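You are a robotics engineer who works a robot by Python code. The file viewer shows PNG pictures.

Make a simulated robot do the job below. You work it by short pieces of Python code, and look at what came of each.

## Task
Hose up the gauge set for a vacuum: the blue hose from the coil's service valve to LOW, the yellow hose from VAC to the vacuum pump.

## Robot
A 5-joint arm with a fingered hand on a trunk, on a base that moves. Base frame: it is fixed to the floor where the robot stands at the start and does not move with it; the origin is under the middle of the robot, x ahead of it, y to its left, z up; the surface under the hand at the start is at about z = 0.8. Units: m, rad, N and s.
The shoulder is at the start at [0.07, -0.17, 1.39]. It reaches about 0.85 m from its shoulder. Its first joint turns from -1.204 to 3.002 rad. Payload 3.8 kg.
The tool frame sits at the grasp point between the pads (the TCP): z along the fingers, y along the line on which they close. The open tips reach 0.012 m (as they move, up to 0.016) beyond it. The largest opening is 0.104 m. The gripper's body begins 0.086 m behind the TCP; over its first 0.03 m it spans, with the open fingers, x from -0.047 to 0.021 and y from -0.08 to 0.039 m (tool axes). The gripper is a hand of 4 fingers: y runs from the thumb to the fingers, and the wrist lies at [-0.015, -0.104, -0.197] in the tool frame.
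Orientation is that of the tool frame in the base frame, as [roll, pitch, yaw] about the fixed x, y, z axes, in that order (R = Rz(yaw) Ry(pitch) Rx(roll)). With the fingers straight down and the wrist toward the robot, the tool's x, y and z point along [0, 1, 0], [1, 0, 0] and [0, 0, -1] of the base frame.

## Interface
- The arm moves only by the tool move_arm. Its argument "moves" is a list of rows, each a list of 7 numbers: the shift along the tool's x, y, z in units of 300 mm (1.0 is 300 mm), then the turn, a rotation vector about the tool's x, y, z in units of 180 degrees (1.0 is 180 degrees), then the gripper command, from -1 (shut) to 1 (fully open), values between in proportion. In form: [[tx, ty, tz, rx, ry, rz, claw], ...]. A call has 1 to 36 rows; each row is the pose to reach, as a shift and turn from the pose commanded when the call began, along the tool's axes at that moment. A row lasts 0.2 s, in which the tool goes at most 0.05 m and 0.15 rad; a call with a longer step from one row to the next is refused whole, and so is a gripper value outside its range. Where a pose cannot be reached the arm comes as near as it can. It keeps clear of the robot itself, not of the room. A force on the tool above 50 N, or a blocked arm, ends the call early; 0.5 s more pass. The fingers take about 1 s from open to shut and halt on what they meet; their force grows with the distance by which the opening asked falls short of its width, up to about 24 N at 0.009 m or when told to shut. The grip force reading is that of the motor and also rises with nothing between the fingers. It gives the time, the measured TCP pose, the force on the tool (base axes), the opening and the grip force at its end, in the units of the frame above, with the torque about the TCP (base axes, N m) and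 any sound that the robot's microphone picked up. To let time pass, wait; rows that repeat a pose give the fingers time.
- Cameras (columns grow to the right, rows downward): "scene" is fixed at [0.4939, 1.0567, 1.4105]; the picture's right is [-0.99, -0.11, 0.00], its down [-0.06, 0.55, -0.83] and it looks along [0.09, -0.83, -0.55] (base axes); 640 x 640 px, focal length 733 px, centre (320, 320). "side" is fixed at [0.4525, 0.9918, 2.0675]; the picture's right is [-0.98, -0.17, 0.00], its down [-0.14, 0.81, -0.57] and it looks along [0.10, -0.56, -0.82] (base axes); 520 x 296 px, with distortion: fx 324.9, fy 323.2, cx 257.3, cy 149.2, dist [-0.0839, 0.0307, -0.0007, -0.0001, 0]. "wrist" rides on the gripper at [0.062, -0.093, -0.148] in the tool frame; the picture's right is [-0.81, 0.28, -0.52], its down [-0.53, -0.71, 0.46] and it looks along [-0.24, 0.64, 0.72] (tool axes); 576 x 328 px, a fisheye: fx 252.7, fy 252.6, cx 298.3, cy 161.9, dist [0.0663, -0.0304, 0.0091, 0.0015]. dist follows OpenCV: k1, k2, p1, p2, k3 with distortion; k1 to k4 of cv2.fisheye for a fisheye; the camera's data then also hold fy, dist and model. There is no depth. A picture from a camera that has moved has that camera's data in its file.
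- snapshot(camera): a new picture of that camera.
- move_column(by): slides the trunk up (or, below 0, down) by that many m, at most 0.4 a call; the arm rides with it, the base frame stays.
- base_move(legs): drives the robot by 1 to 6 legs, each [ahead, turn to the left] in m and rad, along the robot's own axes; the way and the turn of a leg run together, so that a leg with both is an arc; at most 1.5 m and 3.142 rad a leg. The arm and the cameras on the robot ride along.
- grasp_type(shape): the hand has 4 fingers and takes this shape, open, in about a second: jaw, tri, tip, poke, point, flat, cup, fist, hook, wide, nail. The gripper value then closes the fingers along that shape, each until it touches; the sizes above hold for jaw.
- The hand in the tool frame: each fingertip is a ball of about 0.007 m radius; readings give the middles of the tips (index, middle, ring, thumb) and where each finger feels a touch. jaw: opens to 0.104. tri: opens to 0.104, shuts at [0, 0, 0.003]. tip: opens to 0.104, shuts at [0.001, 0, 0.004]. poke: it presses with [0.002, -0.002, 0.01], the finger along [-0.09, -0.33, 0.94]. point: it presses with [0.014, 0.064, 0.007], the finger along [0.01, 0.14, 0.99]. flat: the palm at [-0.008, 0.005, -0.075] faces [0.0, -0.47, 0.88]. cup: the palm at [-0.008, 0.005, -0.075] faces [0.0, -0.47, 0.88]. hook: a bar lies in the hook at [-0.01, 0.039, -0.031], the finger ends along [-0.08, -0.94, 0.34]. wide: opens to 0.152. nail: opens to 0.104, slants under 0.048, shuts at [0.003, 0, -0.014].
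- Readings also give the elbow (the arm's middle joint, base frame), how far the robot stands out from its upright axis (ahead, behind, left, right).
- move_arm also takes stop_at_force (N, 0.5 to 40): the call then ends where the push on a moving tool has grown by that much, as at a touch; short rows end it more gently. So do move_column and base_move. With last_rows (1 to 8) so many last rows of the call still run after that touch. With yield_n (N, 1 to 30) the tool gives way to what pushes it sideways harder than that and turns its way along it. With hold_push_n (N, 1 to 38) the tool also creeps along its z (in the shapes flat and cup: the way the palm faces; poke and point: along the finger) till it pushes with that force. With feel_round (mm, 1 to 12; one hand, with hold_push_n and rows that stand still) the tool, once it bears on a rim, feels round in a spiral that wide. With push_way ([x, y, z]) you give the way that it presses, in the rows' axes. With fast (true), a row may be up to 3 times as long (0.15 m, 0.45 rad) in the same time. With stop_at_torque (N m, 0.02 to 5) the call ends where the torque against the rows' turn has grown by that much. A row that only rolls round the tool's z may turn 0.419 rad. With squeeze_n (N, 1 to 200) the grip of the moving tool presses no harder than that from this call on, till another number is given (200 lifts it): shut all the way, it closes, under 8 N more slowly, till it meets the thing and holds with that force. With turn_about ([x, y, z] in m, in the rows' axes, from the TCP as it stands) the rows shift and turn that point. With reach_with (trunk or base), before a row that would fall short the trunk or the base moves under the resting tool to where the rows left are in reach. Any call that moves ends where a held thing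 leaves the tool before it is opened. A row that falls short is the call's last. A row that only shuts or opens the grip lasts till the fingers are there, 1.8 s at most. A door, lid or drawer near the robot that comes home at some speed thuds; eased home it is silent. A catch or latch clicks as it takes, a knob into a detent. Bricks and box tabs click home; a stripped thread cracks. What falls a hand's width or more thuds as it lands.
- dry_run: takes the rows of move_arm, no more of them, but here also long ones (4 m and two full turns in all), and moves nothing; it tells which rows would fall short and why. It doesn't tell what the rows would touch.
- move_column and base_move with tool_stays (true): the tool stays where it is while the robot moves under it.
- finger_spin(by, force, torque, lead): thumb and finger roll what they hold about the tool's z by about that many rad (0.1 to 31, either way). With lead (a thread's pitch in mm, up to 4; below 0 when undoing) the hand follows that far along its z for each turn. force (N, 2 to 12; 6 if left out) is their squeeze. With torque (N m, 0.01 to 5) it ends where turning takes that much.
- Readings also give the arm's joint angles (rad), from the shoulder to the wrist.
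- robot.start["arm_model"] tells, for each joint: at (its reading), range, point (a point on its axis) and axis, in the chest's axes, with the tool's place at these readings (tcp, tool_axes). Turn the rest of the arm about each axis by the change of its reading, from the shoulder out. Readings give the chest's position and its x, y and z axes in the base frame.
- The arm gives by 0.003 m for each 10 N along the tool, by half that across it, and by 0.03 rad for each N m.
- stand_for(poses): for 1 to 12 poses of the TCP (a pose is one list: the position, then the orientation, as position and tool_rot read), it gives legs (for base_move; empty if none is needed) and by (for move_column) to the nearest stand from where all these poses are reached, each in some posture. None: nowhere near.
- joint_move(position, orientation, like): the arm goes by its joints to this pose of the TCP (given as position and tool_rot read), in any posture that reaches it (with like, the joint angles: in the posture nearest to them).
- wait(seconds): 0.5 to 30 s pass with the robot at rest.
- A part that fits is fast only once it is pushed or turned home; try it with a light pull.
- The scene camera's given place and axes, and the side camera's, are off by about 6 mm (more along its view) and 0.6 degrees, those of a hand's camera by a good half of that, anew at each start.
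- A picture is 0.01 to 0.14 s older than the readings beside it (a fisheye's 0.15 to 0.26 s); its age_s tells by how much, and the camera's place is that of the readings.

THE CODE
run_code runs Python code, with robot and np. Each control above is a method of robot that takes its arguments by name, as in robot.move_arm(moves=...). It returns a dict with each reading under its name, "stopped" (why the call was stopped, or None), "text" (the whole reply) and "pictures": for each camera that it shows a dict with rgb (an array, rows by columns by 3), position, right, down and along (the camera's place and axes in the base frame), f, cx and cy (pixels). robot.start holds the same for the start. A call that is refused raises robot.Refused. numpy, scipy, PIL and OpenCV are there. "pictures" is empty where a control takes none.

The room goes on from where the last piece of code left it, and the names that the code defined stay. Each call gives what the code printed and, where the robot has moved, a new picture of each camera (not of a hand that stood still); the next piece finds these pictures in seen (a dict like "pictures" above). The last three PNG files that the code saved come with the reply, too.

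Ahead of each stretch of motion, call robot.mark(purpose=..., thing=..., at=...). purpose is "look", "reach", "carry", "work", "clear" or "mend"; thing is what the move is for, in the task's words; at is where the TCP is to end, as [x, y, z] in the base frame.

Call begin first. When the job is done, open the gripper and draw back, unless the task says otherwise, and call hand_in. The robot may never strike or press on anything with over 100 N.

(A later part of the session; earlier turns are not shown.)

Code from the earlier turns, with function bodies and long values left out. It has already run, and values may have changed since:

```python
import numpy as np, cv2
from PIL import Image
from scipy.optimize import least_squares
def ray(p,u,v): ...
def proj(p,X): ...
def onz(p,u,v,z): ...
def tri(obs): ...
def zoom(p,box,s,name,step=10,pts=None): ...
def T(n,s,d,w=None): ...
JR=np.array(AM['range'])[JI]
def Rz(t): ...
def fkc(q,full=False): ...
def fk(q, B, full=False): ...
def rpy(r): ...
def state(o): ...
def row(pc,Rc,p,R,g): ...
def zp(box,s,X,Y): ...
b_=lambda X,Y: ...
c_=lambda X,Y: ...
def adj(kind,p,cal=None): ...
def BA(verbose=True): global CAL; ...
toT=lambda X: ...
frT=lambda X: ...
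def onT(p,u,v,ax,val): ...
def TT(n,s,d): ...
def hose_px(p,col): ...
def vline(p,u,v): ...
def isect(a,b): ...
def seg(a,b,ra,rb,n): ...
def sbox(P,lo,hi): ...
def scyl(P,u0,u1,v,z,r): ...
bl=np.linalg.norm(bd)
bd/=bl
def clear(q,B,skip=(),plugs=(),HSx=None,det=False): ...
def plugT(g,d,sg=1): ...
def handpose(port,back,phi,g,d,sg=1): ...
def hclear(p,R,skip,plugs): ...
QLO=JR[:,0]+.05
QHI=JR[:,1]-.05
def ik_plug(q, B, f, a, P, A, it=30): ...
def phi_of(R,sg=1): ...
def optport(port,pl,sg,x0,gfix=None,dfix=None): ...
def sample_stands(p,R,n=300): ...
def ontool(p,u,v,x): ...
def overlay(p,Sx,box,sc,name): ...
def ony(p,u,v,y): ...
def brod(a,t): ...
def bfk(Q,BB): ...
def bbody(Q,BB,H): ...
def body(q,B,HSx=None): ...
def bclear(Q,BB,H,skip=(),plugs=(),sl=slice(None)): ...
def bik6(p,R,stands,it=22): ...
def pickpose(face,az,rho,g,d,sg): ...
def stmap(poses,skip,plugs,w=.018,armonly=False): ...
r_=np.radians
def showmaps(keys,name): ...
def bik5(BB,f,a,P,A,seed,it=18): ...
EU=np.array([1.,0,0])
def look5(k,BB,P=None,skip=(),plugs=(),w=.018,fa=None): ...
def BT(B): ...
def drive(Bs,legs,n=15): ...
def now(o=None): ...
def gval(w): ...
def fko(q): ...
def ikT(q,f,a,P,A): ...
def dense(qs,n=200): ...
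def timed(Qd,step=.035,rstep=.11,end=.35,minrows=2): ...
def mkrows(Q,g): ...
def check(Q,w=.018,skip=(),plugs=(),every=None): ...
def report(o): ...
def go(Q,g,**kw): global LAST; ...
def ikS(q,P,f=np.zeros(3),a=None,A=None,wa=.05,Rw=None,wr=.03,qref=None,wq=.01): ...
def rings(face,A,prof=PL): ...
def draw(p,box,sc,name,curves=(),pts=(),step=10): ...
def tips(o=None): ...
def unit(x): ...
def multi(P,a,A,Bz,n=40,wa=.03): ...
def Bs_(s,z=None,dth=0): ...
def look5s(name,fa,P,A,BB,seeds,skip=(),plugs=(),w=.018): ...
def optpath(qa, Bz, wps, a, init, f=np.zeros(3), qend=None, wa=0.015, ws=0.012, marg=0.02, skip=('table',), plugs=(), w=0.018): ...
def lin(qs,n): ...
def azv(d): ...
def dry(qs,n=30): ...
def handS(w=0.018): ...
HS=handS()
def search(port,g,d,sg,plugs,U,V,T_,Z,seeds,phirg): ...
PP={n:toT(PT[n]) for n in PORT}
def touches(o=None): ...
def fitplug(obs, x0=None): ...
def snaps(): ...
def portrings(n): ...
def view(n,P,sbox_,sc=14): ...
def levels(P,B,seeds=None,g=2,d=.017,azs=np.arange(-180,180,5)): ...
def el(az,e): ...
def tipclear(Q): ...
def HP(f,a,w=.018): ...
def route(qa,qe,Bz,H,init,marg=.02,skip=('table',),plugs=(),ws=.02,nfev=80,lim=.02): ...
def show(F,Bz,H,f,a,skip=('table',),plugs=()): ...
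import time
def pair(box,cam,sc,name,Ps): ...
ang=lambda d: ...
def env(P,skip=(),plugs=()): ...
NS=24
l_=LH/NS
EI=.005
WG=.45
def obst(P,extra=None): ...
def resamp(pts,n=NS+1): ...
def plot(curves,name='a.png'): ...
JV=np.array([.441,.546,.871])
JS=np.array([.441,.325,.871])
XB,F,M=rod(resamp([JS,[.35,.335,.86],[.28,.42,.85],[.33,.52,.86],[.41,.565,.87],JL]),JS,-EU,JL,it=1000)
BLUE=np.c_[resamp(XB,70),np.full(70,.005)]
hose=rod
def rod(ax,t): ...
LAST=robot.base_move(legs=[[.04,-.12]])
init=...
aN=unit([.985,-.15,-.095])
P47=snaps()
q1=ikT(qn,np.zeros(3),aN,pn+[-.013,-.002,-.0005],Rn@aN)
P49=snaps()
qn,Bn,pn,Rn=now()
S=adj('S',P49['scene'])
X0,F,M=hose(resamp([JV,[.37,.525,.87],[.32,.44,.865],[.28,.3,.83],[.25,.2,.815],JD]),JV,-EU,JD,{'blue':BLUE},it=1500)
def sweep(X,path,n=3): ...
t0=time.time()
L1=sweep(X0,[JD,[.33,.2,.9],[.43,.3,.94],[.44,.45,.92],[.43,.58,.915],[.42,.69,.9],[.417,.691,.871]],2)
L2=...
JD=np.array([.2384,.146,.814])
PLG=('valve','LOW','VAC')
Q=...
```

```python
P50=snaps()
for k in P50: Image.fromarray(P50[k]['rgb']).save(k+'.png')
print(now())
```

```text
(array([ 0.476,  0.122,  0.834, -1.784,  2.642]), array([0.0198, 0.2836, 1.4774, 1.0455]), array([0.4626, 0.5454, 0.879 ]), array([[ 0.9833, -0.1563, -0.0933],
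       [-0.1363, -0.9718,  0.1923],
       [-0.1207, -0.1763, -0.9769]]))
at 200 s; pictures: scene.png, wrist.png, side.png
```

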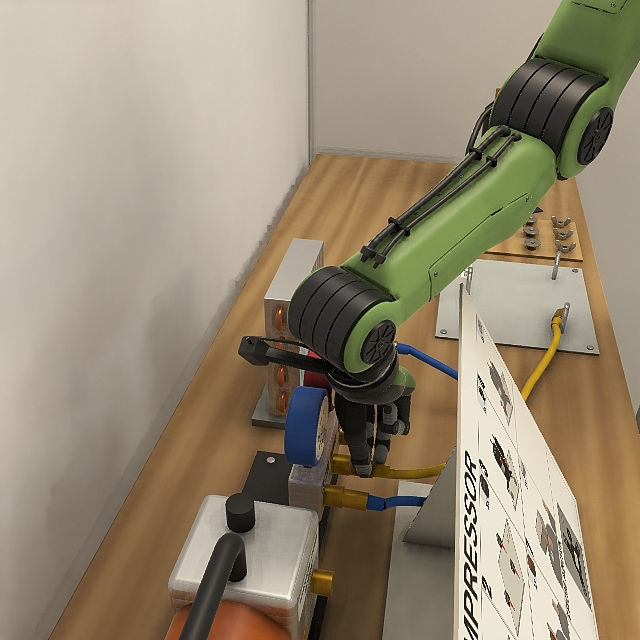

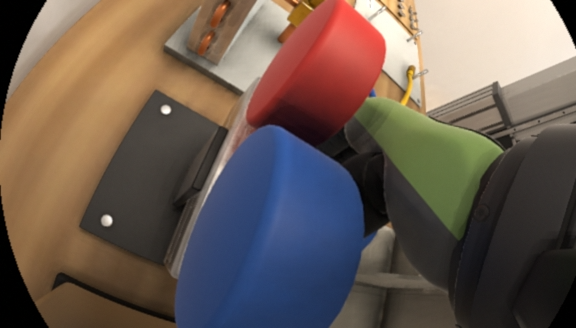

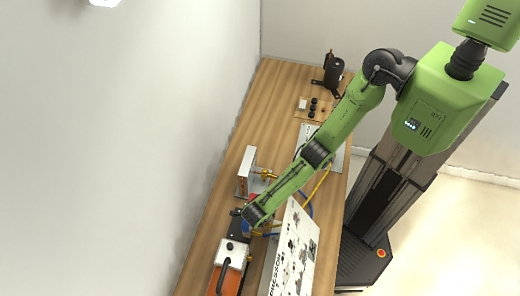

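```python
zoom(P50['scene'],(500,240,620,400),6,'a.png')
print(LAST['fingertips'],LAST['gripper_width'])
qn,Bn,pn,Rn=now()
print('bl',bl,'bd',bd,'top',np.array([.2386,0,.8102])+bd*bl)
print(JR)
f,a=plugT(r_(2),.017,1)
for P in ([.262,.146,.815],):
    for z in (1.478,1.43,1.38):
        Bz=Bn.copy();Bz[2]=z
        print(z,[(o[0],o[1],o[2].tolist(),o[3]) for o in levels(np.array(P)+[.017,0,0],Bz)])
print(clear(qn,Bn,('VAC',),PLG,handS(.025),True))
```

```text
[[0.0086, 0.0136, 0.0035], [-0.0081, 0.0134, 0.0021], [-0.0247, -0.0045, -0.066], [0.0022, -0.0103, 0.0009]] 0.0138
bl 0.3016319777477182 bd [0.5053 0.     0.863 ] top [0.391  0.     1.0705]
[[-1.1519  2.9671]
 [-0.4014  2.5656]
 [ 0.0349  2.5133]
 [-2.0071  2.0071]
 [-3.002   3.002 ]]
1.478 [(np.int64(-10), np.float64(-0.6), [-0.67, 0.18, 1.65, -1.61, 2.85], np.float64(0.045)), (np.int64(155), np.float64(1.6), [-1.01, 0.4, 1.43, 0.2, 0.3], np.float64(0.024))]
1.43 [(np.int64(-5), np.float64(2.7), [-0.81, 0.22, 1.89, -1.65, 2.81], np.float64(0.047))]
1.38 [(np.int64(-5), np.float64(-1.1), [-0.84, 0.24, 2.07, -1.86, 2.82], np.float64(0.046))]
[(0.0077, 'g2', 35), (0.0077, 'pLOW', 18), (0.0079, 'g1', 34), (0.0082, 'pHIGH', 1)]
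at 200 s; pictures: a.png
```

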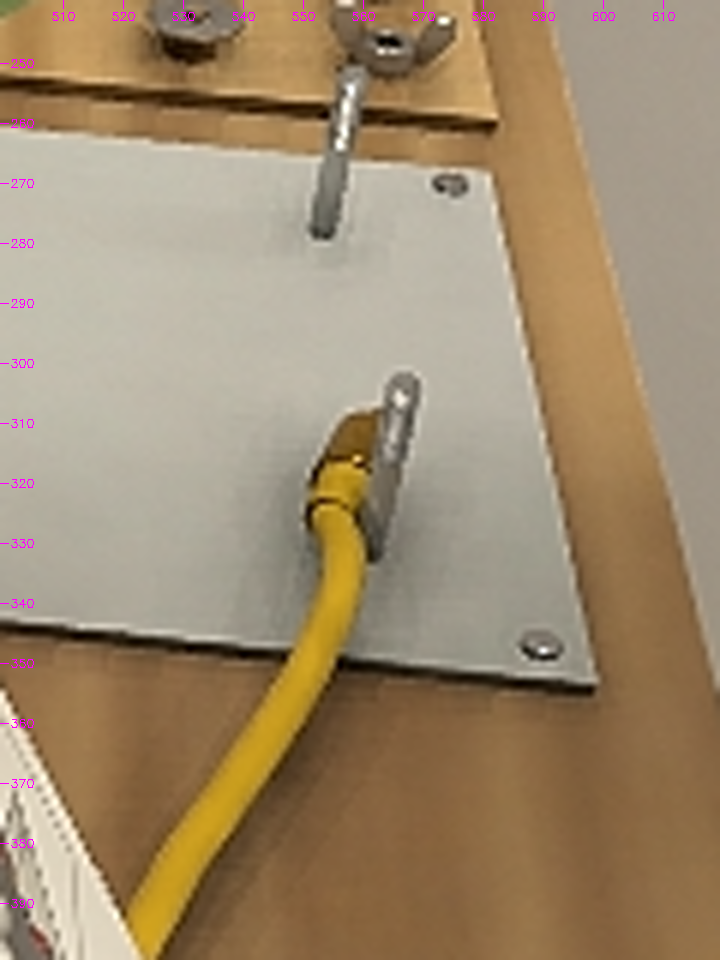

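```python
print([l for l in LAST['text'].split('\n') if l.startswith(('stands','trunk'))])
for g in (2,6):
    f,a=plugT(r_(g),.017,1)
    for Bz in ([Bn[0],Bn[1],1.478,Bn[3]],[Bn[0],Bn[1],1.44,Bn[3]],[Bn[0],Bn[1],1.40,Bn[3]],[Bn[0],Bn[1],1.36,Bn[3]],[0,.38,1.478,1.0],[0,.36,1.478,1.0],[-.02,.38,1.478,.9],[0,.33,1.46,1.0]):
        Bz=np.array(Bz)
        Q,ok,roll,sv=bik5(np.array([Bz]),f,a,PP['pump'],EU,[.45,.08,.9,-1.56,2.49],40)
        print(g,np.round(Bz,3),ok[0],np.round(Q[0],2),round(roll[0],1),round(sv[0],3),clear(Q[0],Bz,('pump',),PLG,HS,True)[:3])
```

```text
['trunk travel left (down, up): [-0.93, 0.01]', 'stands out: [0.568, 0.272, 0.309, 0.32]']
2 [0.02  0.284 1.478 1.046] True [ 0.62  0.01  0.61 -1.3   2.59] 33.1 0.031 [(0.0178, 'board', 49), (0.0183, 'pumpb', 3), (0.0224, 'g2', 8)]
2 [0.02  0.284 1.44  1.046] True [ 0.55  0.01  0.88 -1.5   2.59] 33.0 0.047 [(0.0124, 'board', 54), (0.0183, 'pumpb', 3), (0.0224, 'g2', 8)]
2 [0.02  0.284 1.4   1.046] True [ 0.52  0.01  1.07 -1.67  2.59] 32.9 0.056 [(-0.0024, 'board', 54), (0.0183, 'pumpb', 3), (0.0194, 'gus', 55)]
2 [0.02  0.284 1.36  1.046] True [ 0.52  0.02  1.21 -1.81  2.59] 32.8 0.061 [(-0.0175, 'board', 55), (0.0099, 'gus', 55), (0.0183, 'pumpb', 3)]
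2 [0.    0.38  1.478 1.   ] True [ 0.41  0.08  0.98 -1.54  2.52] 27.6 0.062 [(0.0161, 'board', 53), (0.0181, 'pumpb', 3), (0.0228, 'g2', 8)]
2 [0.    0.36  1.478 1.   ] True [ 0.45  0.06  0.9  -1.49  2.52] 29.2 0.056 [(0.0173, 'board', 53), (0.0181, 'pumpb', 3), (0.0226, 'g2', 8)]
2 [-0.02   0.38   1.478  0.9  ] True [ 0.47  0.03  0.88 -1.42  2.44] 32.6 0.059 [(0.0155, 'board', 53), (0.0183, 'pumpb', 3), (0.0224, 'g2', 8)]
2 [0.   0.33 1.46 1.  ] True [ 0.51  0.04  0.88 -1.49  2.53] 31.2 0.053 [(0.0158, 'board', 54), (0.0182, 'pumpb', 3), (0.0225, 'g2', 8)]
6 [0.02  0.284 1.478 1.046] False [ 0.75  0.01  0.37 -1.29  2.55] 28.1 0.003 [(0.0186, 'g2', 8), (0.0194, 'pumpb', 3), (0.025, 'mani', 7)]
6 [0.02  0.284 1.44  1.046] True [ 0.68  0.02  0.65 -1.51  2.55] 27.6 0.03 [(0.0156, 'pumpb', 5), (0.0177, 'g2', 8), (0.0244, 'mani', 7)]
6 [0.02  0.284 1.4   1.046] True [ 0.63  0.02  0.89 -1.7   2.55] 27.5 0.044 [(0.0092, 'board', 55), (0.0155, 'pumpb', 5), (0.0177, 'g2', 8)]
6 [0.02  0.284 1.36  1.046] True [ 0.61  0.02  1.05 -1.86  2.55] 27.4 0.052 [(-0.0122, 'board', 55), (0.0155, 'pumpb', 5), (0.0171, 'gus', 55)]
6 [0.    0.38  1.478 1.   ] True [ 0.5   0.08  0.82 -1.57  2.47] 23.5 0.049 [(0.0149, 'pumpb', 5), (0.0187, 'g2', 8), (0.0247, 'board', 54)]
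6 [0.    0.36  1.478 1.   ] True [ 0.56  0.06  0.73 -1.51  2.48] 24.9 0.041 [(0.0151, 'pumpb', 5), (0.0183, 'g2', 8), (0.0267, 'mani', 7)]
6 [-0.02   0.38   1.478  0.9  ] True [ 0.56  0.03  0.72 -1.45  2.39] 28.9 0.043 [(0.0158, 'pumpb', 5), (0.0174, 'g2', 32), (0.0234, 'mani', 7)]
6 [0.   0.33 1.46 1.  ] True [ 0.62  0.04  0.68 -1.5   2.49] 26.7 0.037 [(0.0154, 'pumpb', 5), (0.0178, 'g2', 8), (0.0251, 'mani', 7)]
at 200 s; pictures: none, as the robot has not moved
```

```python
S=adj('S',P50['scene'])
for px in ((561.5,332.5),(553.3,278.5)): print('stud base',onT(S,*px,2,.805))
print('top1',onT(S,566.5,303.5,1,.150),'top2',onT(S,558.3,251.5,1,onT(S,553.3,278.5,2,.805)[1]))
zoom(P50['scene'],(420,240,620,370),5,'a.png')
for g in (0,2,4,6):
    f,a=plugT(r_(g),.017,1)
    for Bz in ([Bn[0],Bn[1],1.478,Bn[3]],[Bn[0],Bn[1],1.46,Bn[3]],[Bn[0],Bn[1],1.445,Bn[3]],[0,.38,1.478,1.0]):
        Bz=np.array(Bz);o=[]
        for du,dz in ((-.018,.018),(-.018,0),(0,0),(.012,0)):
            Q,ok,roll,sv=bik5(np.array([Bz]),f,a,PP['pump']+[du,0,dz],EU,[.45,.08,.9,-1.56,2.49],40)
            c=clear(Q[0],Bz,('pump',),PLG,HS,True)[0]
            o.append((bool(ok[0]),round(float(Q[0][2]),2),round(float(roll[0])),c))
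        print(g,np.round(Bz,3),o)
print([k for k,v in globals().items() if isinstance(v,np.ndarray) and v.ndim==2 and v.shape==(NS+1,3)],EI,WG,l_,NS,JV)
```

```text
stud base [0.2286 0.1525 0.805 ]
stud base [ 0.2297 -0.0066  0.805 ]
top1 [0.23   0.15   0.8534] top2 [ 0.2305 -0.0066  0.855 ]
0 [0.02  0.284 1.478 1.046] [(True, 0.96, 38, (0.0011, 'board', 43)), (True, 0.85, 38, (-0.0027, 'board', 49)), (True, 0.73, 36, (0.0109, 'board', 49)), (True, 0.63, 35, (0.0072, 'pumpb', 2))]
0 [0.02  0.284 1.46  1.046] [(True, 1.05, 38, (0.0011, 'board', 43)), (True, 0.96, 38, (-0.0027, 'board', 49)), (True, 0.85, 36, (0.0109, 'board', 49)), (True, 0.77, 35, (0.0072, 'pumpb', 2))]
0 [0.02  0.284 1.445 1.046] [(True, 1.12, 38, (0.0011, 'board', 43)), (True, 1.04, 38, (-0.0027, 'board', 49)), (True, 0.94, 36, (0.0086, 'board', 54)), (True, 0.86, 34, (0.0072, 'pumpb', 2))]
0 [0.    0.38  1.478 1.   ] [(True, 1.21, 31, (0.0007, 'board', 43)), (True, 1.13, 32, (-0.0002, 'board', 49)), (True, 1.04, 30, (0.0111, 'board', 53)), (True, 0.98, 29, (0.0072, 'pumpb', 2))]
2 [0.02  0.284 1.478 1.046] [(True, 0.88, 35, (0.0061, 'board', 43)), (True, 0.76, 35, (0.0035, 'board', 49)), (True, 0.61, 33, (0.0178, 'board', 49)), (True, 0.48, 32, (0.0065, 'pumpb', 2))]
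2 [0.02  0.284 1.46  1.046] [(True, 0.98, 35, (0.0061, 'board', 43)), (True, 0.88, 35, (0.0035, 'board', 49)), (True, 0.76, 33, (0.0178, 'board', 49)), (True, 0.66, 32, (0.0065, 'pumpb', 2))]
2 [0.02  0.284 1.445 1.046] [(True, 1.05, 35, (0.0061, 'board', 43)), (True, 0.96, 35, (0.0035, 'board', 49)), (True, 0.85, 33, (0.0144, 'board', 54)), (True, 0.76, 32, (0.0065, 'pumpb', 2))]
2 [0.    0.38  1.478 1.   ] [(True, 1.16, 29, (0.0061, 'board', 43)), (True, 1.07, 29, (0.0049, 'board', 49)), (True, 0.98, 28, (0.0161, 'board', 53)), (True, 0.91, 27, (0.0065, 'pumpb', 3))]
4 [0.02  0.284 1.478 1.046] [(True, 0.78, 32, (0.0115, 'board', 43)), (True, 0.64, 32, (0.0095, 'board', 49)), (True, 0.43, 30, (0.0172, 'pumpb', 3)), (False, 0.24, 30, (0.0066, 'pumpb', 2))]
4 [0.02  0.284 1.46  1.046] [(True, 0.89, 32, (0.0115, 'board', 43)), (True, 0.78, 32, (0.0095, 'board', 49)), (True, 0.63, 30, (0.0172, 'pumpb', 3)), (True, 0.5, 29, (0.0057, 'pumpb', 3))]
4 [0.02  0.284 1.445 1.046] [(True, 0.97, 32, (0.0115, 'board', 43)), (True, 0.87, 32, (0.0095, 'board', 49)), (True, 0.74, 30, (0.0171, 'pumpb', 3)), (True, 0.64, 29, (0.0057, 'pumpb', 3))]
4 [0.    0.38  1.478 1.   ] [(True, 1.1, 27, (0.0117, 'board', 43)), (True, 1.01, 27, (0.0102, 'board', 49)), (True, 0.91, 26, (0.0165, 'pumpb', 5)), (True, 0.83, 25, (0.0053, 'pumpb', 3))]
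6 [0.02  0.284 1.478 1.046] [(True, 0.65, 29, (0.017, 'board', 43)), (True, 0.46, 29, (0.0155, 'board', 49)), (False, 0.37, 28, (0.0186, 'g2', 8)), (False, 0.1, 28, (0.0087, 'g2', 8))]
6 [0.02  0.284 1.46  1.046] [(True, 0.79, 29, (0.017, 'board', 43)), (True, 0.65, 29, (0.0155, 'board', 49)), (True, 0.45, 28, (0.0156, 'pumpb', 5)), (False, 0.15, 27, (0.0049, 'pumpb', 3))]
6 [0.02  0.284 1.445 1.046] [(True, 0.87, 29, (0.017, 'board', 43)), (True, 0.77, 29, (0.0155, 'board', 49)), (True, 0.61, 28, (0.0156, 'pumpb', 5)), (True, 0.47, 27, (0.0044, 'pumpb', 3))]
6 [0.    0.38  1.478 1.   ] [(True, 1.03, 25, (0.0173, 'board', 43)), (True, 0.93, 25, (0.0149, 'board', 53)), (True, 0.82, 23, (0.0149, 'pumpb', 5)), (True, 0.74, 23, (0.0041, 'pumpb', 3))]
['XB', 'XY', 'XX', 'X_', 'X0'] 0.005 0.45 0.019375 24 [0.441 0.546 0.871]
at 200 s; pictures: a.png
```

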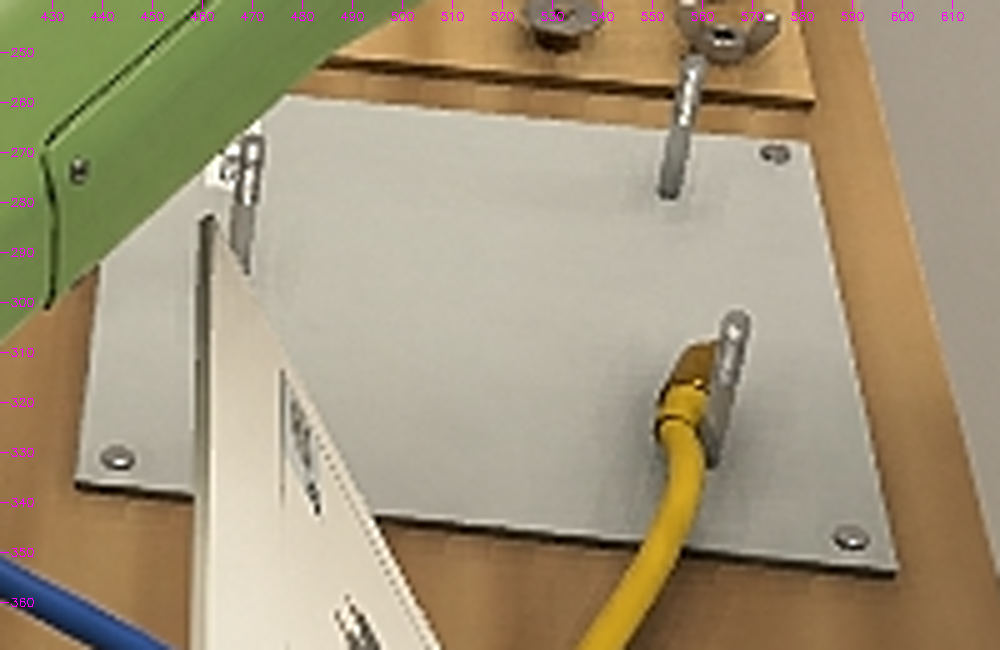

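```python
print('boot rear',onT(S,555.2,323,2,.813),'boot/brass',onT(S,556.8,317,2,.823),'front top',onT(S,560,308,2,.823))
Dd=adj('D',P50['side']);zoom(P50['side'],(295,130,355,200),10,'b.png')
STUD=np.array([[.229,.151],[.230,-.007],[.371,.072]])
print(onT(S,469.5,267.5,2,.854))
_env1=env
def env(P,skip=(),plugs=()):
    E=_env1(P,skip,plugs)
    if 'studs' in E:
        dz=np.maximum(P[:,2]-.852,0);E['studs']=np.sqrt((np.linalg.norm(P[:,None,:2]-STUD[None],axis=2).min(1))**2+dz**2)-.0035
    return E
qn,Bn,pn,Rn=now()
TH=np.array([0,-.021,.002]);EZ=np.array([0,0,1.]);EX=np.array([1.,0,0])
J=np.array([.239,.149,.815])
q=np.array([-.67,.18,1.65,-1.61,2.85])
for az in (-150,-120,-90,-60,-33):
    for A in (azv(-8),azv(-15)):
        Q,ok,roll,sv=bik5(np.array([Bn]),TH,EX,J+.041*azv(az),A,q,40)
        p,R=fk(Q[0],Bn);print(az,ok[0],np.round(Q[0],2),round(roll[0],1),round(sv[0],3),np.round(R[:,0],2),np.round(R[:,2],2),clear(Q[0],Bn,(),PLG,handS(.03),True)[:2])
```

```text
boot rear [0.2381 0.1411 0.813 ] boot/brass [0.2375 0.1401 0.823 ] front top [0.231  0.1139 0.823 ]
[0.3689 0.0719 0.854 ]
-150 True [-0.99  0.15  1.68 -0.97  2.87] 19.8 0.032 [ 0.99 -0.14 -0.  ] [ 0.05  0.34 -0.94] [(-0.0082, 'table', 0), (0.0225, 'studs', 18)]
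-150 False [-0.93  0.13  1.69 -1.2   2.95] 11.7 0.025 [ 0.97 -0.25 -0.  ] [ 0.05  0.2  -0.98] [(-0.0026, 'table', 0), (0.0227, 'studs', 18)]
-120 True [-0.95  0.18  1.68 -1.12  2.88] 13.2 0.032 [ 0.99 -0.14 -0.  ] [ 0.03  0.23 -0.97] [(-0.0036, 'table', 0), (0.0274, 'studs', 18)]
-120 False [-0.85  0.16  1.66 -1.41  2.95] 1.8 0.029 [ 0.97 -0.25 -0.01] [ 0.    0.03 -1.  ] [(0.0046, 'table', 0), (0.026, 'studs', 21)]
-90 True [-0.89  0.21  1.66 -1.3   2.88] 6.0 0.036 [ 0.99 -0.14 -0.  ] [ 0.01  0.1  -0.99] [(0.0016, 'table', 0), (0.0326, 'studs', 18)]
-90 True [-0.75  0.18  1.59 -1.6   2.95] -7.2 0.034 [ 0.97 -0.26 -0.  ] [-0.03 -0.12 -0.99] [(0.006, 'table', 18), (0.0244, 'studs', 23)]
-60 True [-0.81  0.23  1.64 -1.44  2.87] 0.8 0.042 [ 0.99 -0.14 -0.  ] [ 0.    0.01 -1.  ] [(0.0054, 'table', 0), (0.0347, 'studs', 23)]
-60 True [-0.66  0.2   1.53 -1.71  2.93] -12.4 0.041 [ 0.97 -0.26  0.  ] [-0.06 -0.21 -0.98] [(0.006, 'table', 18), (0.0276, 'studs', 31)]
-33 True [-0.75  0.24  1.63 -1.51  2.86] -1.0 0.045 [ 0.99 -0.14 -0.  ] [-0.   -0.02 -1.  ] [(0.006, 'table', 18), (0.0313, 'studs', 31)]
-33 True [-0.6   0.21  1.5  -1.76  2.92] -13.7 0.044 [ 0.97 -0.26 -0.  ] [-0.06 -0.23 -0.97] [(0.006, 'table', 18), (0.022, 'studs', 30)]
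at 200 s; pictures: b.png
```

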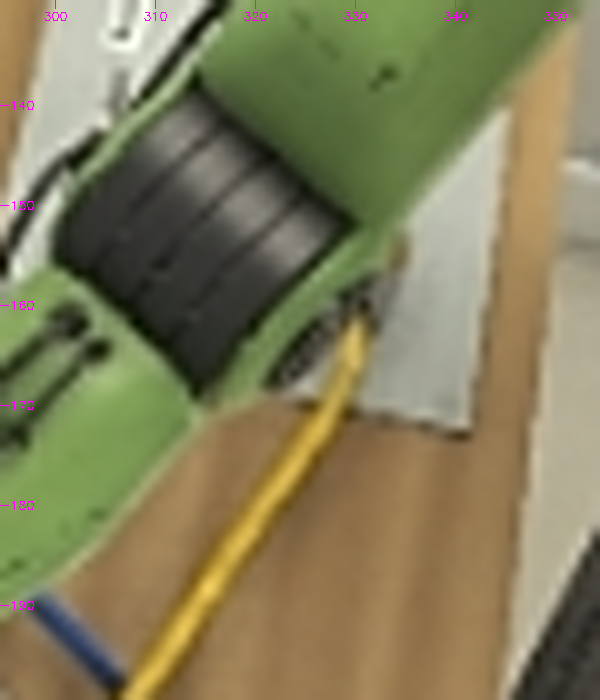

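```python
def ikfree(q,f,P,cost,B=None,w=1.):
    B=now()[1] if B is None else B
    qn,Bn,pn,Rn=now();pf,Rf=fk(qn,Bn);Rd=Rn@Rf.T
    def res(x):
        p,R=fk(x,B);return np.r_[(p+R@f-P)*1e3,cost(x,R)]
    s=least_squares(res,np.clip(q,QLO+.03,QHI-.03),bounds=(QLO+.02,QHI-.02));return s.x
J=np.array([.240,.153,.815]);q=np.array([-.67,.18,1.65,-1.61,2.85])
for az in (-33,-60,-90,-120,-150):
    q=ikfree(q,TH,J+.041*azv(az),lambda x,R:[R[2,1]*30,R[2,0]*3,(x[4]-2.85)*3])
    p,R=fk(q,Bn);print(az,np.round(q,2),'x',np.round(R[:,0],2),'y',np.round(R[:,1],2),'z',np.round(R[:,2],2),clear(q,Bn,(),PLG,handS(.03),True)[:2])
# hose spring force at J
for nm in ('XY','XX','X_','X0'): print(nm,globals()[nm][[0,8,16,-1]].round(3).tolist())
```

```text
-33 [-0.75  0.24  1.64 -1.5   2.85] x [ 0.99 -0.13 -0.  ] y [-0.13 -0.99 -0.  ] z [-0.  0. -1.] [(0.006, 'table', 0), (0.0297, 'studs', 31)]
-60 [-0.79  0.23  1.64 -1.47  2.86] x [ 0.99 -0.13 -0.01] y [-0.13 -0.99 -0.  ] z [-0.01  0.   -1.  ] [(0.0059, 'table', 0), (0.0326, 'studs', 23)]
-90 [-0.82  0.2   1.64 -1.45  2.87] x [ 0.99 -0.16 -0.03] y [-0.16 -0.99 -0.  ] z [-0.03  0.   -1.  ] [(0.0057, 'table', 0), (0.0271, 'studs', 21)]
-120 [-0.82  0.16  1.65 -1.46  2.88] x [ 0.98 -0.19 -0.05] y [-0.19 -0.98 -0.  ] z [-0.05  0.01 -1.  ] [(0.0055, 'table', 0), (0.0207, 'studs', 21)]
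-150 [-0.81  0.12  1.66 -1.5   2.89] x [ 0.97 -0.23 -0.07] y [-0.23 -0.97 -0.  ] z [-0.07  0.02 -1.  ] [(0.0054, 'table', 0), (0.0152, 'studs', 21)]
XY [[0.441, 0.546, 0.871], [0.354, 0.547, 0.974], [0.413, 0.658, 1.013], [0.433, 0.691, 0.871]]
XX [[0.433, 0.691, 0.871], [0.287, 0.721, 0.845], [0.309, 0.611, 0.833], [0.441, 0.546, 0.871]]
X_ [[0.441, 0.325, 0.871], [0.302, 0.359, 0.831], [0.317, 0.495, 0.818], [0.425, 0.591, 0.872]]
X0 [[0.441, 0.546, 0.871], [0.333, 0.443, 0.852], [0.28, 0.298, 0.83], [0.238, 0.148, 0.813]]
at 200 s; pictures: none, as the robot has not moved
```

```python
Xc,F,M=hose(X0,JV,-EU,np.array([.24,.153,.813]),{'blue':BLUE},it=1500)
d=np.diff(Xc,axis=0);d/=np.linalg.norm(d,axis=1)[:,None]
for k in (2,4,6):
    m=EI*np.cross(d[-k-1],d[-k])/l_;print(k,'F',m[2]/(k*l_))
print({k:np.round(v,2) for k,v in F.items()})
draw(S,(330,280,620,520),3,'a.png',curves=[frT(Xc)])
qn,Bn,pn,Rn=now()
# rise
Z0=np.zeros(3);aW=Rn@EX
q1=ikT(qn,Z0,EX,pn+[-.001,0,.012],aW);q2=ikT(q1,Z0,EX,pn+[-.003,0,.036],aW)
check(lin([qn,q1,q2],10),w=.025,skip=('VAC',),plugs=PLG,every=3)
cst=lambda x,R:[R[2,1]*30,R[2,0]*3,(x[4]-2.85)*3]
qh=ikfree(np.array([-.81,.12,1.66,-1.5,2.89]),TH,np.array([.215,.112,.90]),cst)
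H=handS(.027)
init=[ikT(q2,Z0,EX,[.462,.49,.925],aW)]
init=np.vstack([init,lin([init[0],qh],10)[1:-1]])
Fr=route(q2,qh,Bn,H,init,marg=.03,skip=('table',),plugs=PLG)
show(Fr,Bn,H,Z0,EX,plugs=PLG)
```

```text
2 F 0.014070794796159917
4 F 0.014899756180411875
6 F 0.01686351532543705
{'blue': array([ 0.02,  0.01, -0.04])}
    [0.463 0.545 0.879] [ 0.48  0.12  0.83 -1.78  2.64] (0.0077, 'g2', 35)
    [0.462 0.545 0.887] [ 0.46  0.12  0.88 -1.82  2.64] (0.0093, 'g1', 33)
    [0.461 0.546 0.899] [ 0.45  0.12  0.95 -1.88  2.64] (0.0113, 'g1', 33)
    [0.46  0.545 0.915] [ 0.44  0.12  1.03 -1.95  2.64] (0.0161, 'g1', 32)
rows 10 min clear (0.0077, 'g2', 35) at 0 end (0.0161, 'g1', 32)
Traceback (most recent call last):
  File "code165", line 15, in <module>
    init=[ikT(q2,Z0,EX,[.462,.49,.925],aW)]
          ~~~^^^^^^^^^^^^^^^^^^^^^^^^^^^^^
  File "code26", line 18, in ikT
    assert (q>JR[:,0]+.01).all() and (q<JR[:,1]-.01).all(),('limits',q)
           ^^^^^^^^^^^^^^^^^^^^^^^^^^^^^^^^^^^^^^^^^^^^^^^
AssertionError: ('limits', array([ 0.334 ,  0.1807,  1.1832, -2.0848,  2.6081]))
at 200 s; pictures: a.png
```

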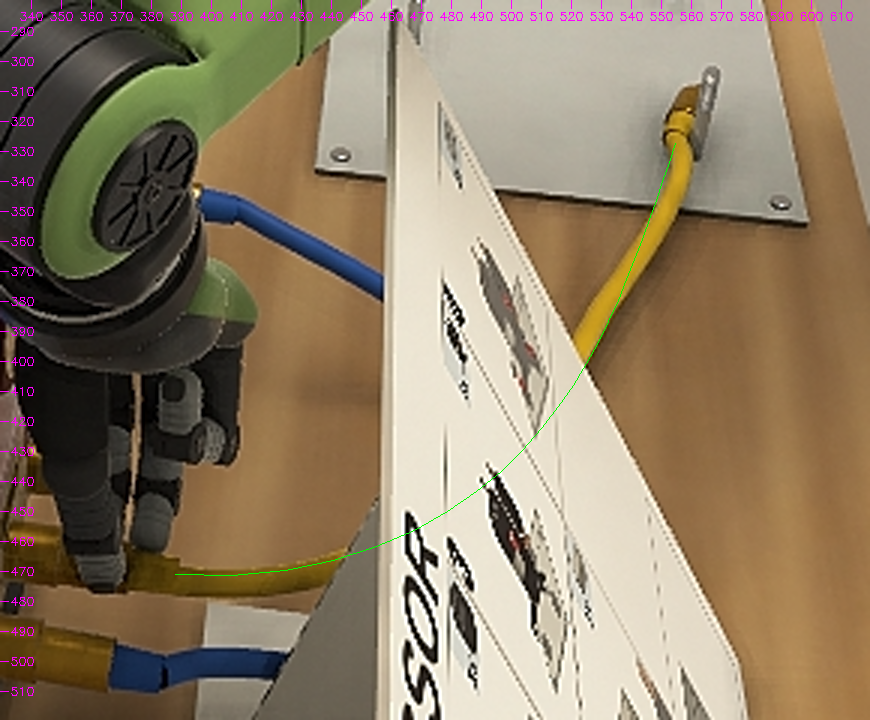

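```python
init=lin([q2,qh],11)[1:-1]
Fr=route(q2,qh,Bn,H,init,marg=.03,skip=('table',),plugs=PLG,lim=.0)
show(Fr,Bn,H,Z0,EX,plugs=PLG)
def hoseclear(Q,Hs,curves,B=None):
    B=now()[1] if B is None else B
    P,r=bbody(np.array(Q),np.tile(B,(len(Q),1)),Hs);k=len(Hs)+10
    C=np.vstack([resamp(c,100) for c in curves])
    return (np.linalg.norm(P[:,:k,None]-C[None,None],axis=3).min(2)-r[:k]-.005).min(1)
print(np.round(hoseclear(Fr,H,[Xc,BLUE[:,:3]]),3))
```

```text
[0.46  0.546 0.914] [ 0.44  0.12  1.03 -1.95  2.64] a [ 0.98 -0.14 -0.12] z [-0.1   0.18 -0.98] [(0.0161, 'g1', 32), (0.0183, 'g2', 25)]
   [0.453 0.5   0.897] [ 0.29  0.15  1.18 -1.95  2.67] a [ 0.99 -0.15 -0.08] z [-0.05  0.16 -0.99] [(0.0189, 'pVAC', 18), (0.0225, 'board', 54)]
   [0.465 0.445 0.884] [ 0.2   0.21  1.23 -1.94  2.68] a [ 0.99 -0.16 -0.03] z [-0.01  0.1  -0.99] [(0.0181, 'g1', 26), (0.0226, 'board', 53)]
   [0.417 0.328 0.845] [-0.03  0.24  1.28 -1.95  2.69] a [ 0.98 -0.18 -0.06] z [-0.07 -0.08 -0.99] [(0.0132, 'pvalve', 20), (0.021, 'board', 49)]
   [0.373 0.304 0.833] [-0.16  0.2   1.38 -1.92  2.71] a [ 0.98 -0.16 -0.08] z [-0.09 -0.06 -0.99] [(0.0303, 'board', 49), (0.0429, 'pvalve', 24)]
   [0.342 0.271 0.829] [-0.29  0.19  1.49 -1.88  2.74] a [ 0.98 -0.16 -0.08] z [-0.08 -0.04 -1.  ] [(0.0662, 'board', 49), (0.076, 'pvalve', 25)]
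   [0.317 0.234 0.832] [-0.43  0.19  1.61 -1.83  2.77] a [ 0.99 -0.15 -0.06] z [-0.06 -0.03 -1.  ] [(0.0699, 'studs', 29), (0.0841, 'pvalve', 45)]
   [0.296 0.196 0.843] [-0.57  0.2   1.72 -1.78  2.8 ] a [ 0.99 -0.15 -0.04] z [-0.04 -0.01 -1.  ] [(0.0347, 'studs', 29), (0.1104, 'pvalve', 45)]
   [0.276 0.16  0.859] [-0.72  0.22  1.83 -1.74  2.83] a [ 0.99 -0.13 -0.02] z [-0.02 -0.   -1.  ] [(0.0259, 'studs', 9), (0.1489, 'pvalve', 45)]
   [0.251 0.124 0.879] [-0.87  0.23  1.94 -1.69  2.86] a [ 0.99 -0.12 -0.02] z [-0.02  0.   -1.  ] [(0.0248, 'studs', 18), (0.1742, 'tray', 14)]
   [0.212 0.091 0.902] [-1.02  0.21  2.02 -1.64  2.88] a [ 0.99 -0.14 -0.05] z [-0.05  0.01 -1.  ] [(0.0529, 'studs', 18), (0.1521, 'tray', 10)]
min -0.006072215308451897
[ 0.031  0.028  0.074  0.006 -0.008  0.028  0.039  0.033  0.039  0.054  0.087]
at 200 s; pictures: none, as the robot has not moved
```

```python
from scipy.spatial import cKDTree
_env2=env
HOSES={}
def sethose(name,X):
    if X is None: HOSES.pop(name,None)
    else: HOSES[name]=cKDTree(resamp(X,250))
def envH(P,skip=(),plugs=()):
    E=_env2(P,skip,plugs)
    for k,t in HOSES.items():
        if k not in skip: E[k]=t.query(P)[0]-.005
    return E
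env=envH
sethose('blue',BLUE[:,:3]);sethose('yellow',Xc)
print(QLO,QHI)
wp=[[.458,.50,.915],[.458,.45,.915],[.45,.40,.925],[.42,.34,.93],[.36,.27,.93],[.29,.19,.92]]
qs=[q2]
for P in wp:
    qs.append(ikfree(qs[-1],Z0,np.array(P),lambda x,R,q_=qs[-1]:(x-q_)*3))
qs.append(qh)
init=lin(qs,17)[1:-1]
Fr=route(q2,qh,Bn,H,init,marg=.025,skip=('table',),plugs=PLG,lim=.0,ws=.015)
show(Fr,Bn,H,Z0,EX,plugs=PLG)
```

```text
[-1.1019 -0.15    0.0849 -1.9571 -2.952 ] [2.9171 2.5156 2.4633 1.9571 2.952 ]
   [0.46  0.546 0.914] [ 0.44  0.12  1.03 -1.95  2.64] a [ 0.98 -0.14 -0.12] z [-0.1   0.18 -0.98] [(0.0161, 'g1', 32), (0.0183, 'g2', 25)]
   [0.45  0.537 0.911] [ 0.36  0.12  1.14 -1.96  2.66] a [ 0.99 -0.13 -0.1 ] z [-0.08  0.2  -0.98] [(0.0245, 'pVAC', 9), (0.0276, 'g1', 33)]
   [0.453 0.522 0.911] [ 0.29  0.14  1.24 -1.96  2.67] a [ 0.99 -0.14 -0.07] z [-0.03  0.22 -0.97] [(0.0237, 'pVAC', 18), (0.0253, 'pHIGH', 0)]
   [0.459 0.499 0.911] [ 0.22  0.17  1.34 -1.96  2.69] a [ 0.99 -0.14 -0.02] z [ 0.01  0.22 -0.97] [(0.0252, 'board', 42), (0.0263, 'g1', 25)]
   [0.466 0.473 0.914] [ 0.15  0.2   1.44 -1.96  2.7 ] a [ 0.99 -0.14  0.03] z [ 0.06  0.22 -0.97] [(0.0239, 'g1', 24), (0.0242, 'board', 42)]
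   [0.471 0.446 0.917] [ 0.07  0.24  1.53 -1.96  2.71] a [ 0.99 -0.14  0.08] z [ 0.1   0.22 -0.97] [(0.0238, 'board', 43), (0.0238, 'mani', 18)]
   [0.468 0.422 0.92 ] [-0.01  0.26  1.62 -1.95  2.73] a [ 0.99 -0.13  0.11] z [ 0.14  0.22 -0.97] [(0.0242, 'board', 43), (0.0407, 'g1', 19)]
   [0.454 0.4   0.919] [-0.09  0.27  1.71 -1.95  2.74] a [ 0.99 -0.12  0.12] z [ 0.15  0.22 -0.97] [(0.0294, 'board', 49), (0.046, 'pvalve', 10)]
   [0.435 0.376 0.916] [-0.18  0.27  1.79 -1.94  2.76] a [ 0.99 -0.11  0.12] z [ 0.15  0.21 -0.97] [(0.0332, 'pvalve', 0), (0.0367, 'blue', 10)]
   [0.412 0.349 0.911] [-0.28  0.27  1.85 -1.92  2.78] a [ 0.99 -0.1   0.11] z [ 0.13  0.21 -0.97] [(0.0228, 'pvalve', 0), (0.0234, 'blue', 0)]
   [0.386 0.317 0.903] [-0.38  0.26  1.9  -1.89  2.79] a [ 0.99 -0.1   0.1 ] z [ 0.12  0.19 -0.98] [(0.0284, 'blue', 18), (0.0442, 'pvalve', 0)]
   [0.359 0.282 0.895] [-0.49  0.26  1.93 -1.86  2.81] a [ 0.99 -0.1   0.08] z [ 0.09  0.16 -0.98] [(0.0352, 'blue', 18), (0.0721, 'pvalve', 18)]
   [0.331 0.245 0.889] [-0.59  0.25  1.95 -1.82  2.82] a [ 0.99 -0.1   0.05] z [ 0.07  0.13 -0.99] [(0.0686, 'blue', 18), (0.0757, 'yellow', 9)]
   [0.301 0.207 0.887] [-0.7   0.24  1.97 -1.77  2.83] a [ 0.99 -0.1   0.03] z [ 0.04  0.1  -0.99] [(0.0638, 'studs', 10), (0.0647, 'yellow', 9)]
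   [0.272 0.168 0.887] [-0.8   0.23  1.99 -1.73  2.85] a [ 0.99 -0.11  0.  ] z [ 0.01  0.07 -1.  ] [(0.0337, 'studs', 9), (0.0608, 'yellow', 9)]
   [0.242 0.129 0.893] [-0.91  0.22  2.01 -1.68  2.86] a [ 0.99 -0.12 -0.03] z [-0.02  0.04 -1.  ] [(0.0306, 'studs', 18), (0.0655, 'yellow', 18)]
   [0.212 0.091 0.902] [-1.02  0.21  2.02 -1.64  2.88] a [ 0.99 -0.14 -0.05] z [-0.05  0.01 -1.  ] [(0.0529, 'studs', 18), (0.087, 'yellow', 18)]
min 0.016094822493617607
at 200 s; pictures: none, as the robot has not moved
```

```python
robot.mark(purpose='clear',thing='yellow hose at VAC',at=frT(fko(q2)[0]).tolist())
Q=np.vstack([qn,timed(lin([qn,q1,q2],30),step=.012,end=.5)])
rows=mkrows(Q,gval(.025))
rows[0]=[0,0,0,0,0,0,gval(.025)]
# the commanded pose lies ~3 mm behind the measured one: rows stay as they are, so the rise ends 3 mm further from the gauges
print(len(rows),robot.dry_run(moves=rows)['text'])
LAST=robot.move_arm(moves=rows,stop_at_force=8);report(LAST)
```

```text
6 every row is in reach
fingertips at the last pose, as now bent (base frame): [[0.504, 0.494, 0.907], [0.489, 0.498, 0.909], [0.482, 0.506, 0.981], [0.504, 0.517, 0.913]]
stopped: None | TCP_T [0.4572 0.545  0.9127] F_T [-0.5224  0.2589  0.1   ] M_T [-0.0084 -0.0207 -0.01  ] w 0.0271 gf 0.0
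fingertips: [[0.0076, 0.0197, 0.0038], [-0.0091, 0.0194, 0.003], [-0.0251, -0.007, -0.0547], [0.0005, -0.0212, 0.0032]]
joint angles: [0.431, 0.122, 0.0, 1.03, 0.0, -1.941, 2.644]
joints allow a turn about the tool's z of: [0.0, 0.0]
at 203 s; pictures: scene, wrist, side
```

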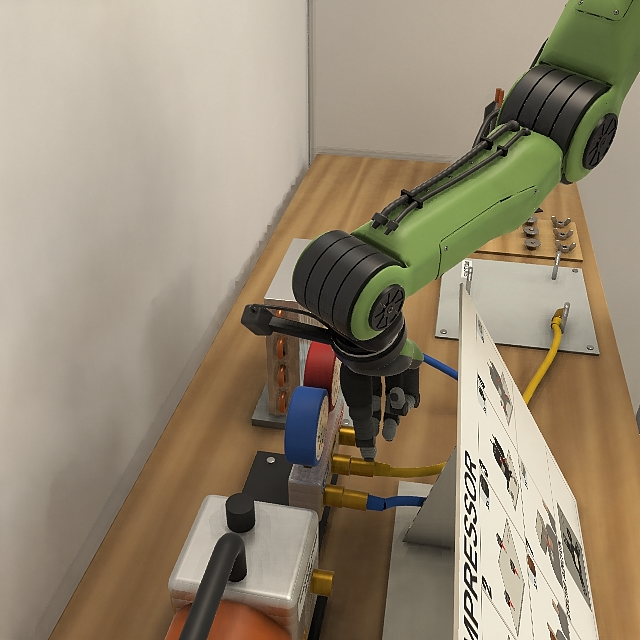

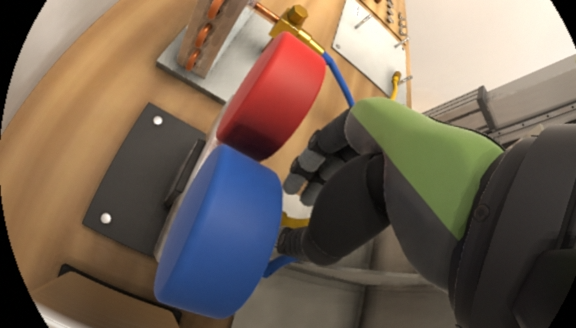

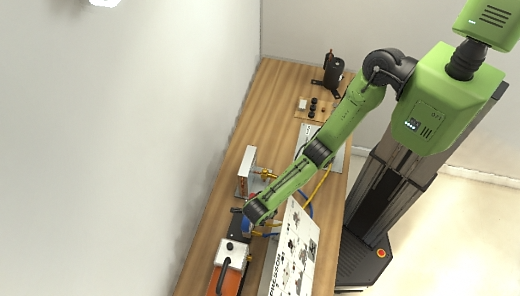

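```python
qn,Bn,pn,Rn=now()
Fq=np.vstack([qn,Fr[1:]])
Q=timed(dense(Fq),step=.03,rstep=.1)
check(Q,w=.027,skip=('table',),plugs=PLG)
robot.mark(purpose='reach',thing='free end of the yellow hose',at=frT(fko(Q[-1])[0]).tolist())
go(Q,gval(.025))
P51=snaps()
zoom(P51['wrist'],(150,40,400,260),4,'a.png');zoom(P51['scene'],(500,240,620,400),6,'b.png')
```

```text
rows 21 min clear (0.0222, 'blue', 0) at 8 end (0.0526, 'studs', 18)
stopped: None | TCP_T [0.2119 0.0903 0.9049] F_T [ 0.4709 -0.865  -0.1   ] M_T [-0.0207  0.0084  0.    ] w 0.0271 gf 0.1
fingertips: [[0.0076, 0.0197, 0.0038], [-0.0091, 0.0194, 0.003], [-0.0251, -0.007, -0.0547], [0.0005, -0.0212, 0.0032]]
joint angles: [-1.023, 0.209, 0.0, 2.033, 0.0, -1.642, 2.878]
joints allow a turn about the tool's z of: [0.0, 0.0]
err mm [2.0686 0.0275 2.0038] rot deg [-0.0614  0.1751  0.2734]
at 208 s; pictures: scene, wrist, side, a.png, b.png
```

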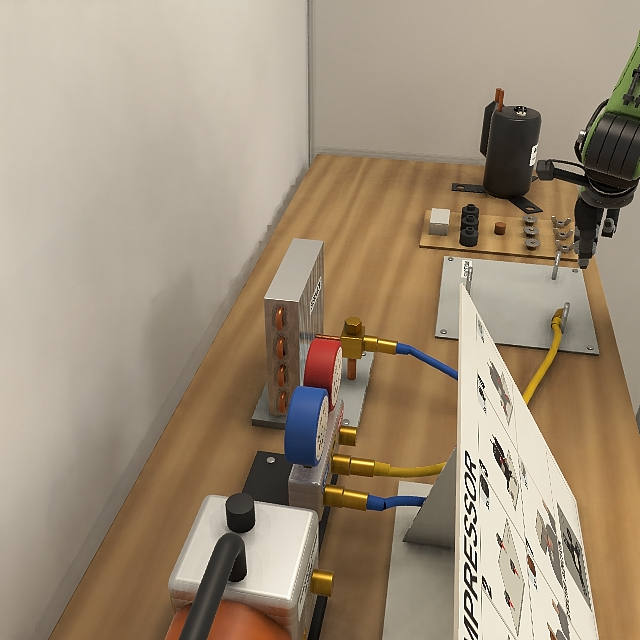

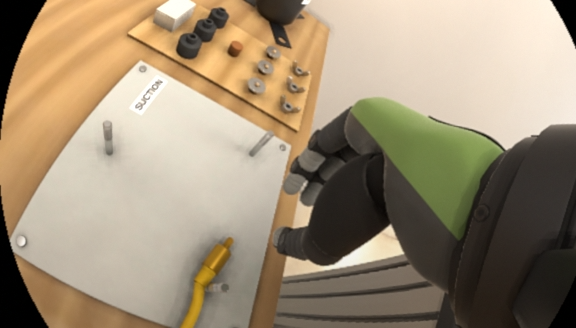

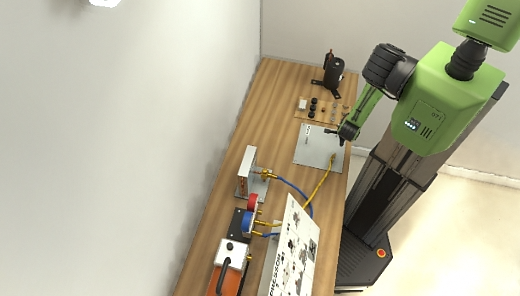

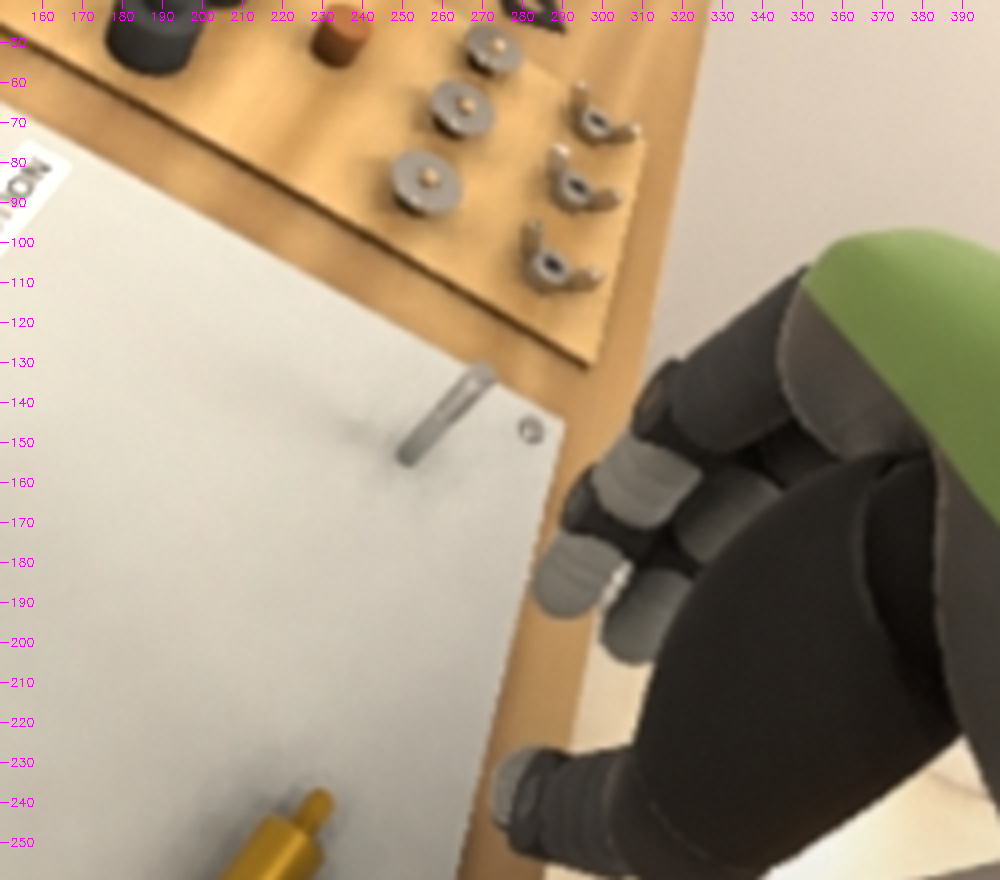

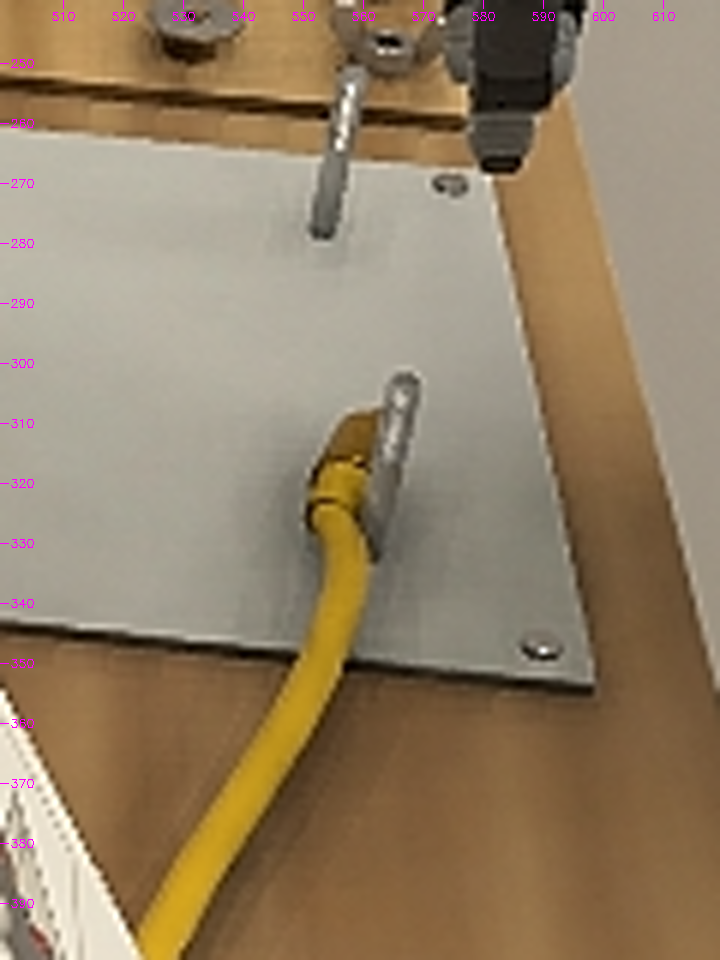

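```python
zoom(P51['wrist'],(165,225,255,328),9,'a.png')
W=adj('W',P51['wrist']);S=adj('S',P51['scene'])
print('stud2 base',onT(W,251,154,2,.805),'top',toT(tri([(W,270,133.5),(S,558.3,252)])[0]))
zoom(P51['side'],(295,130,355,220),9,'b.png')
```

```text
stud2 base [ 0.2314 -0.0095  0.805 ] top [ 0.23   -0.0124  0.851 ]
at 208 s; pictures: a.png, b.png
```

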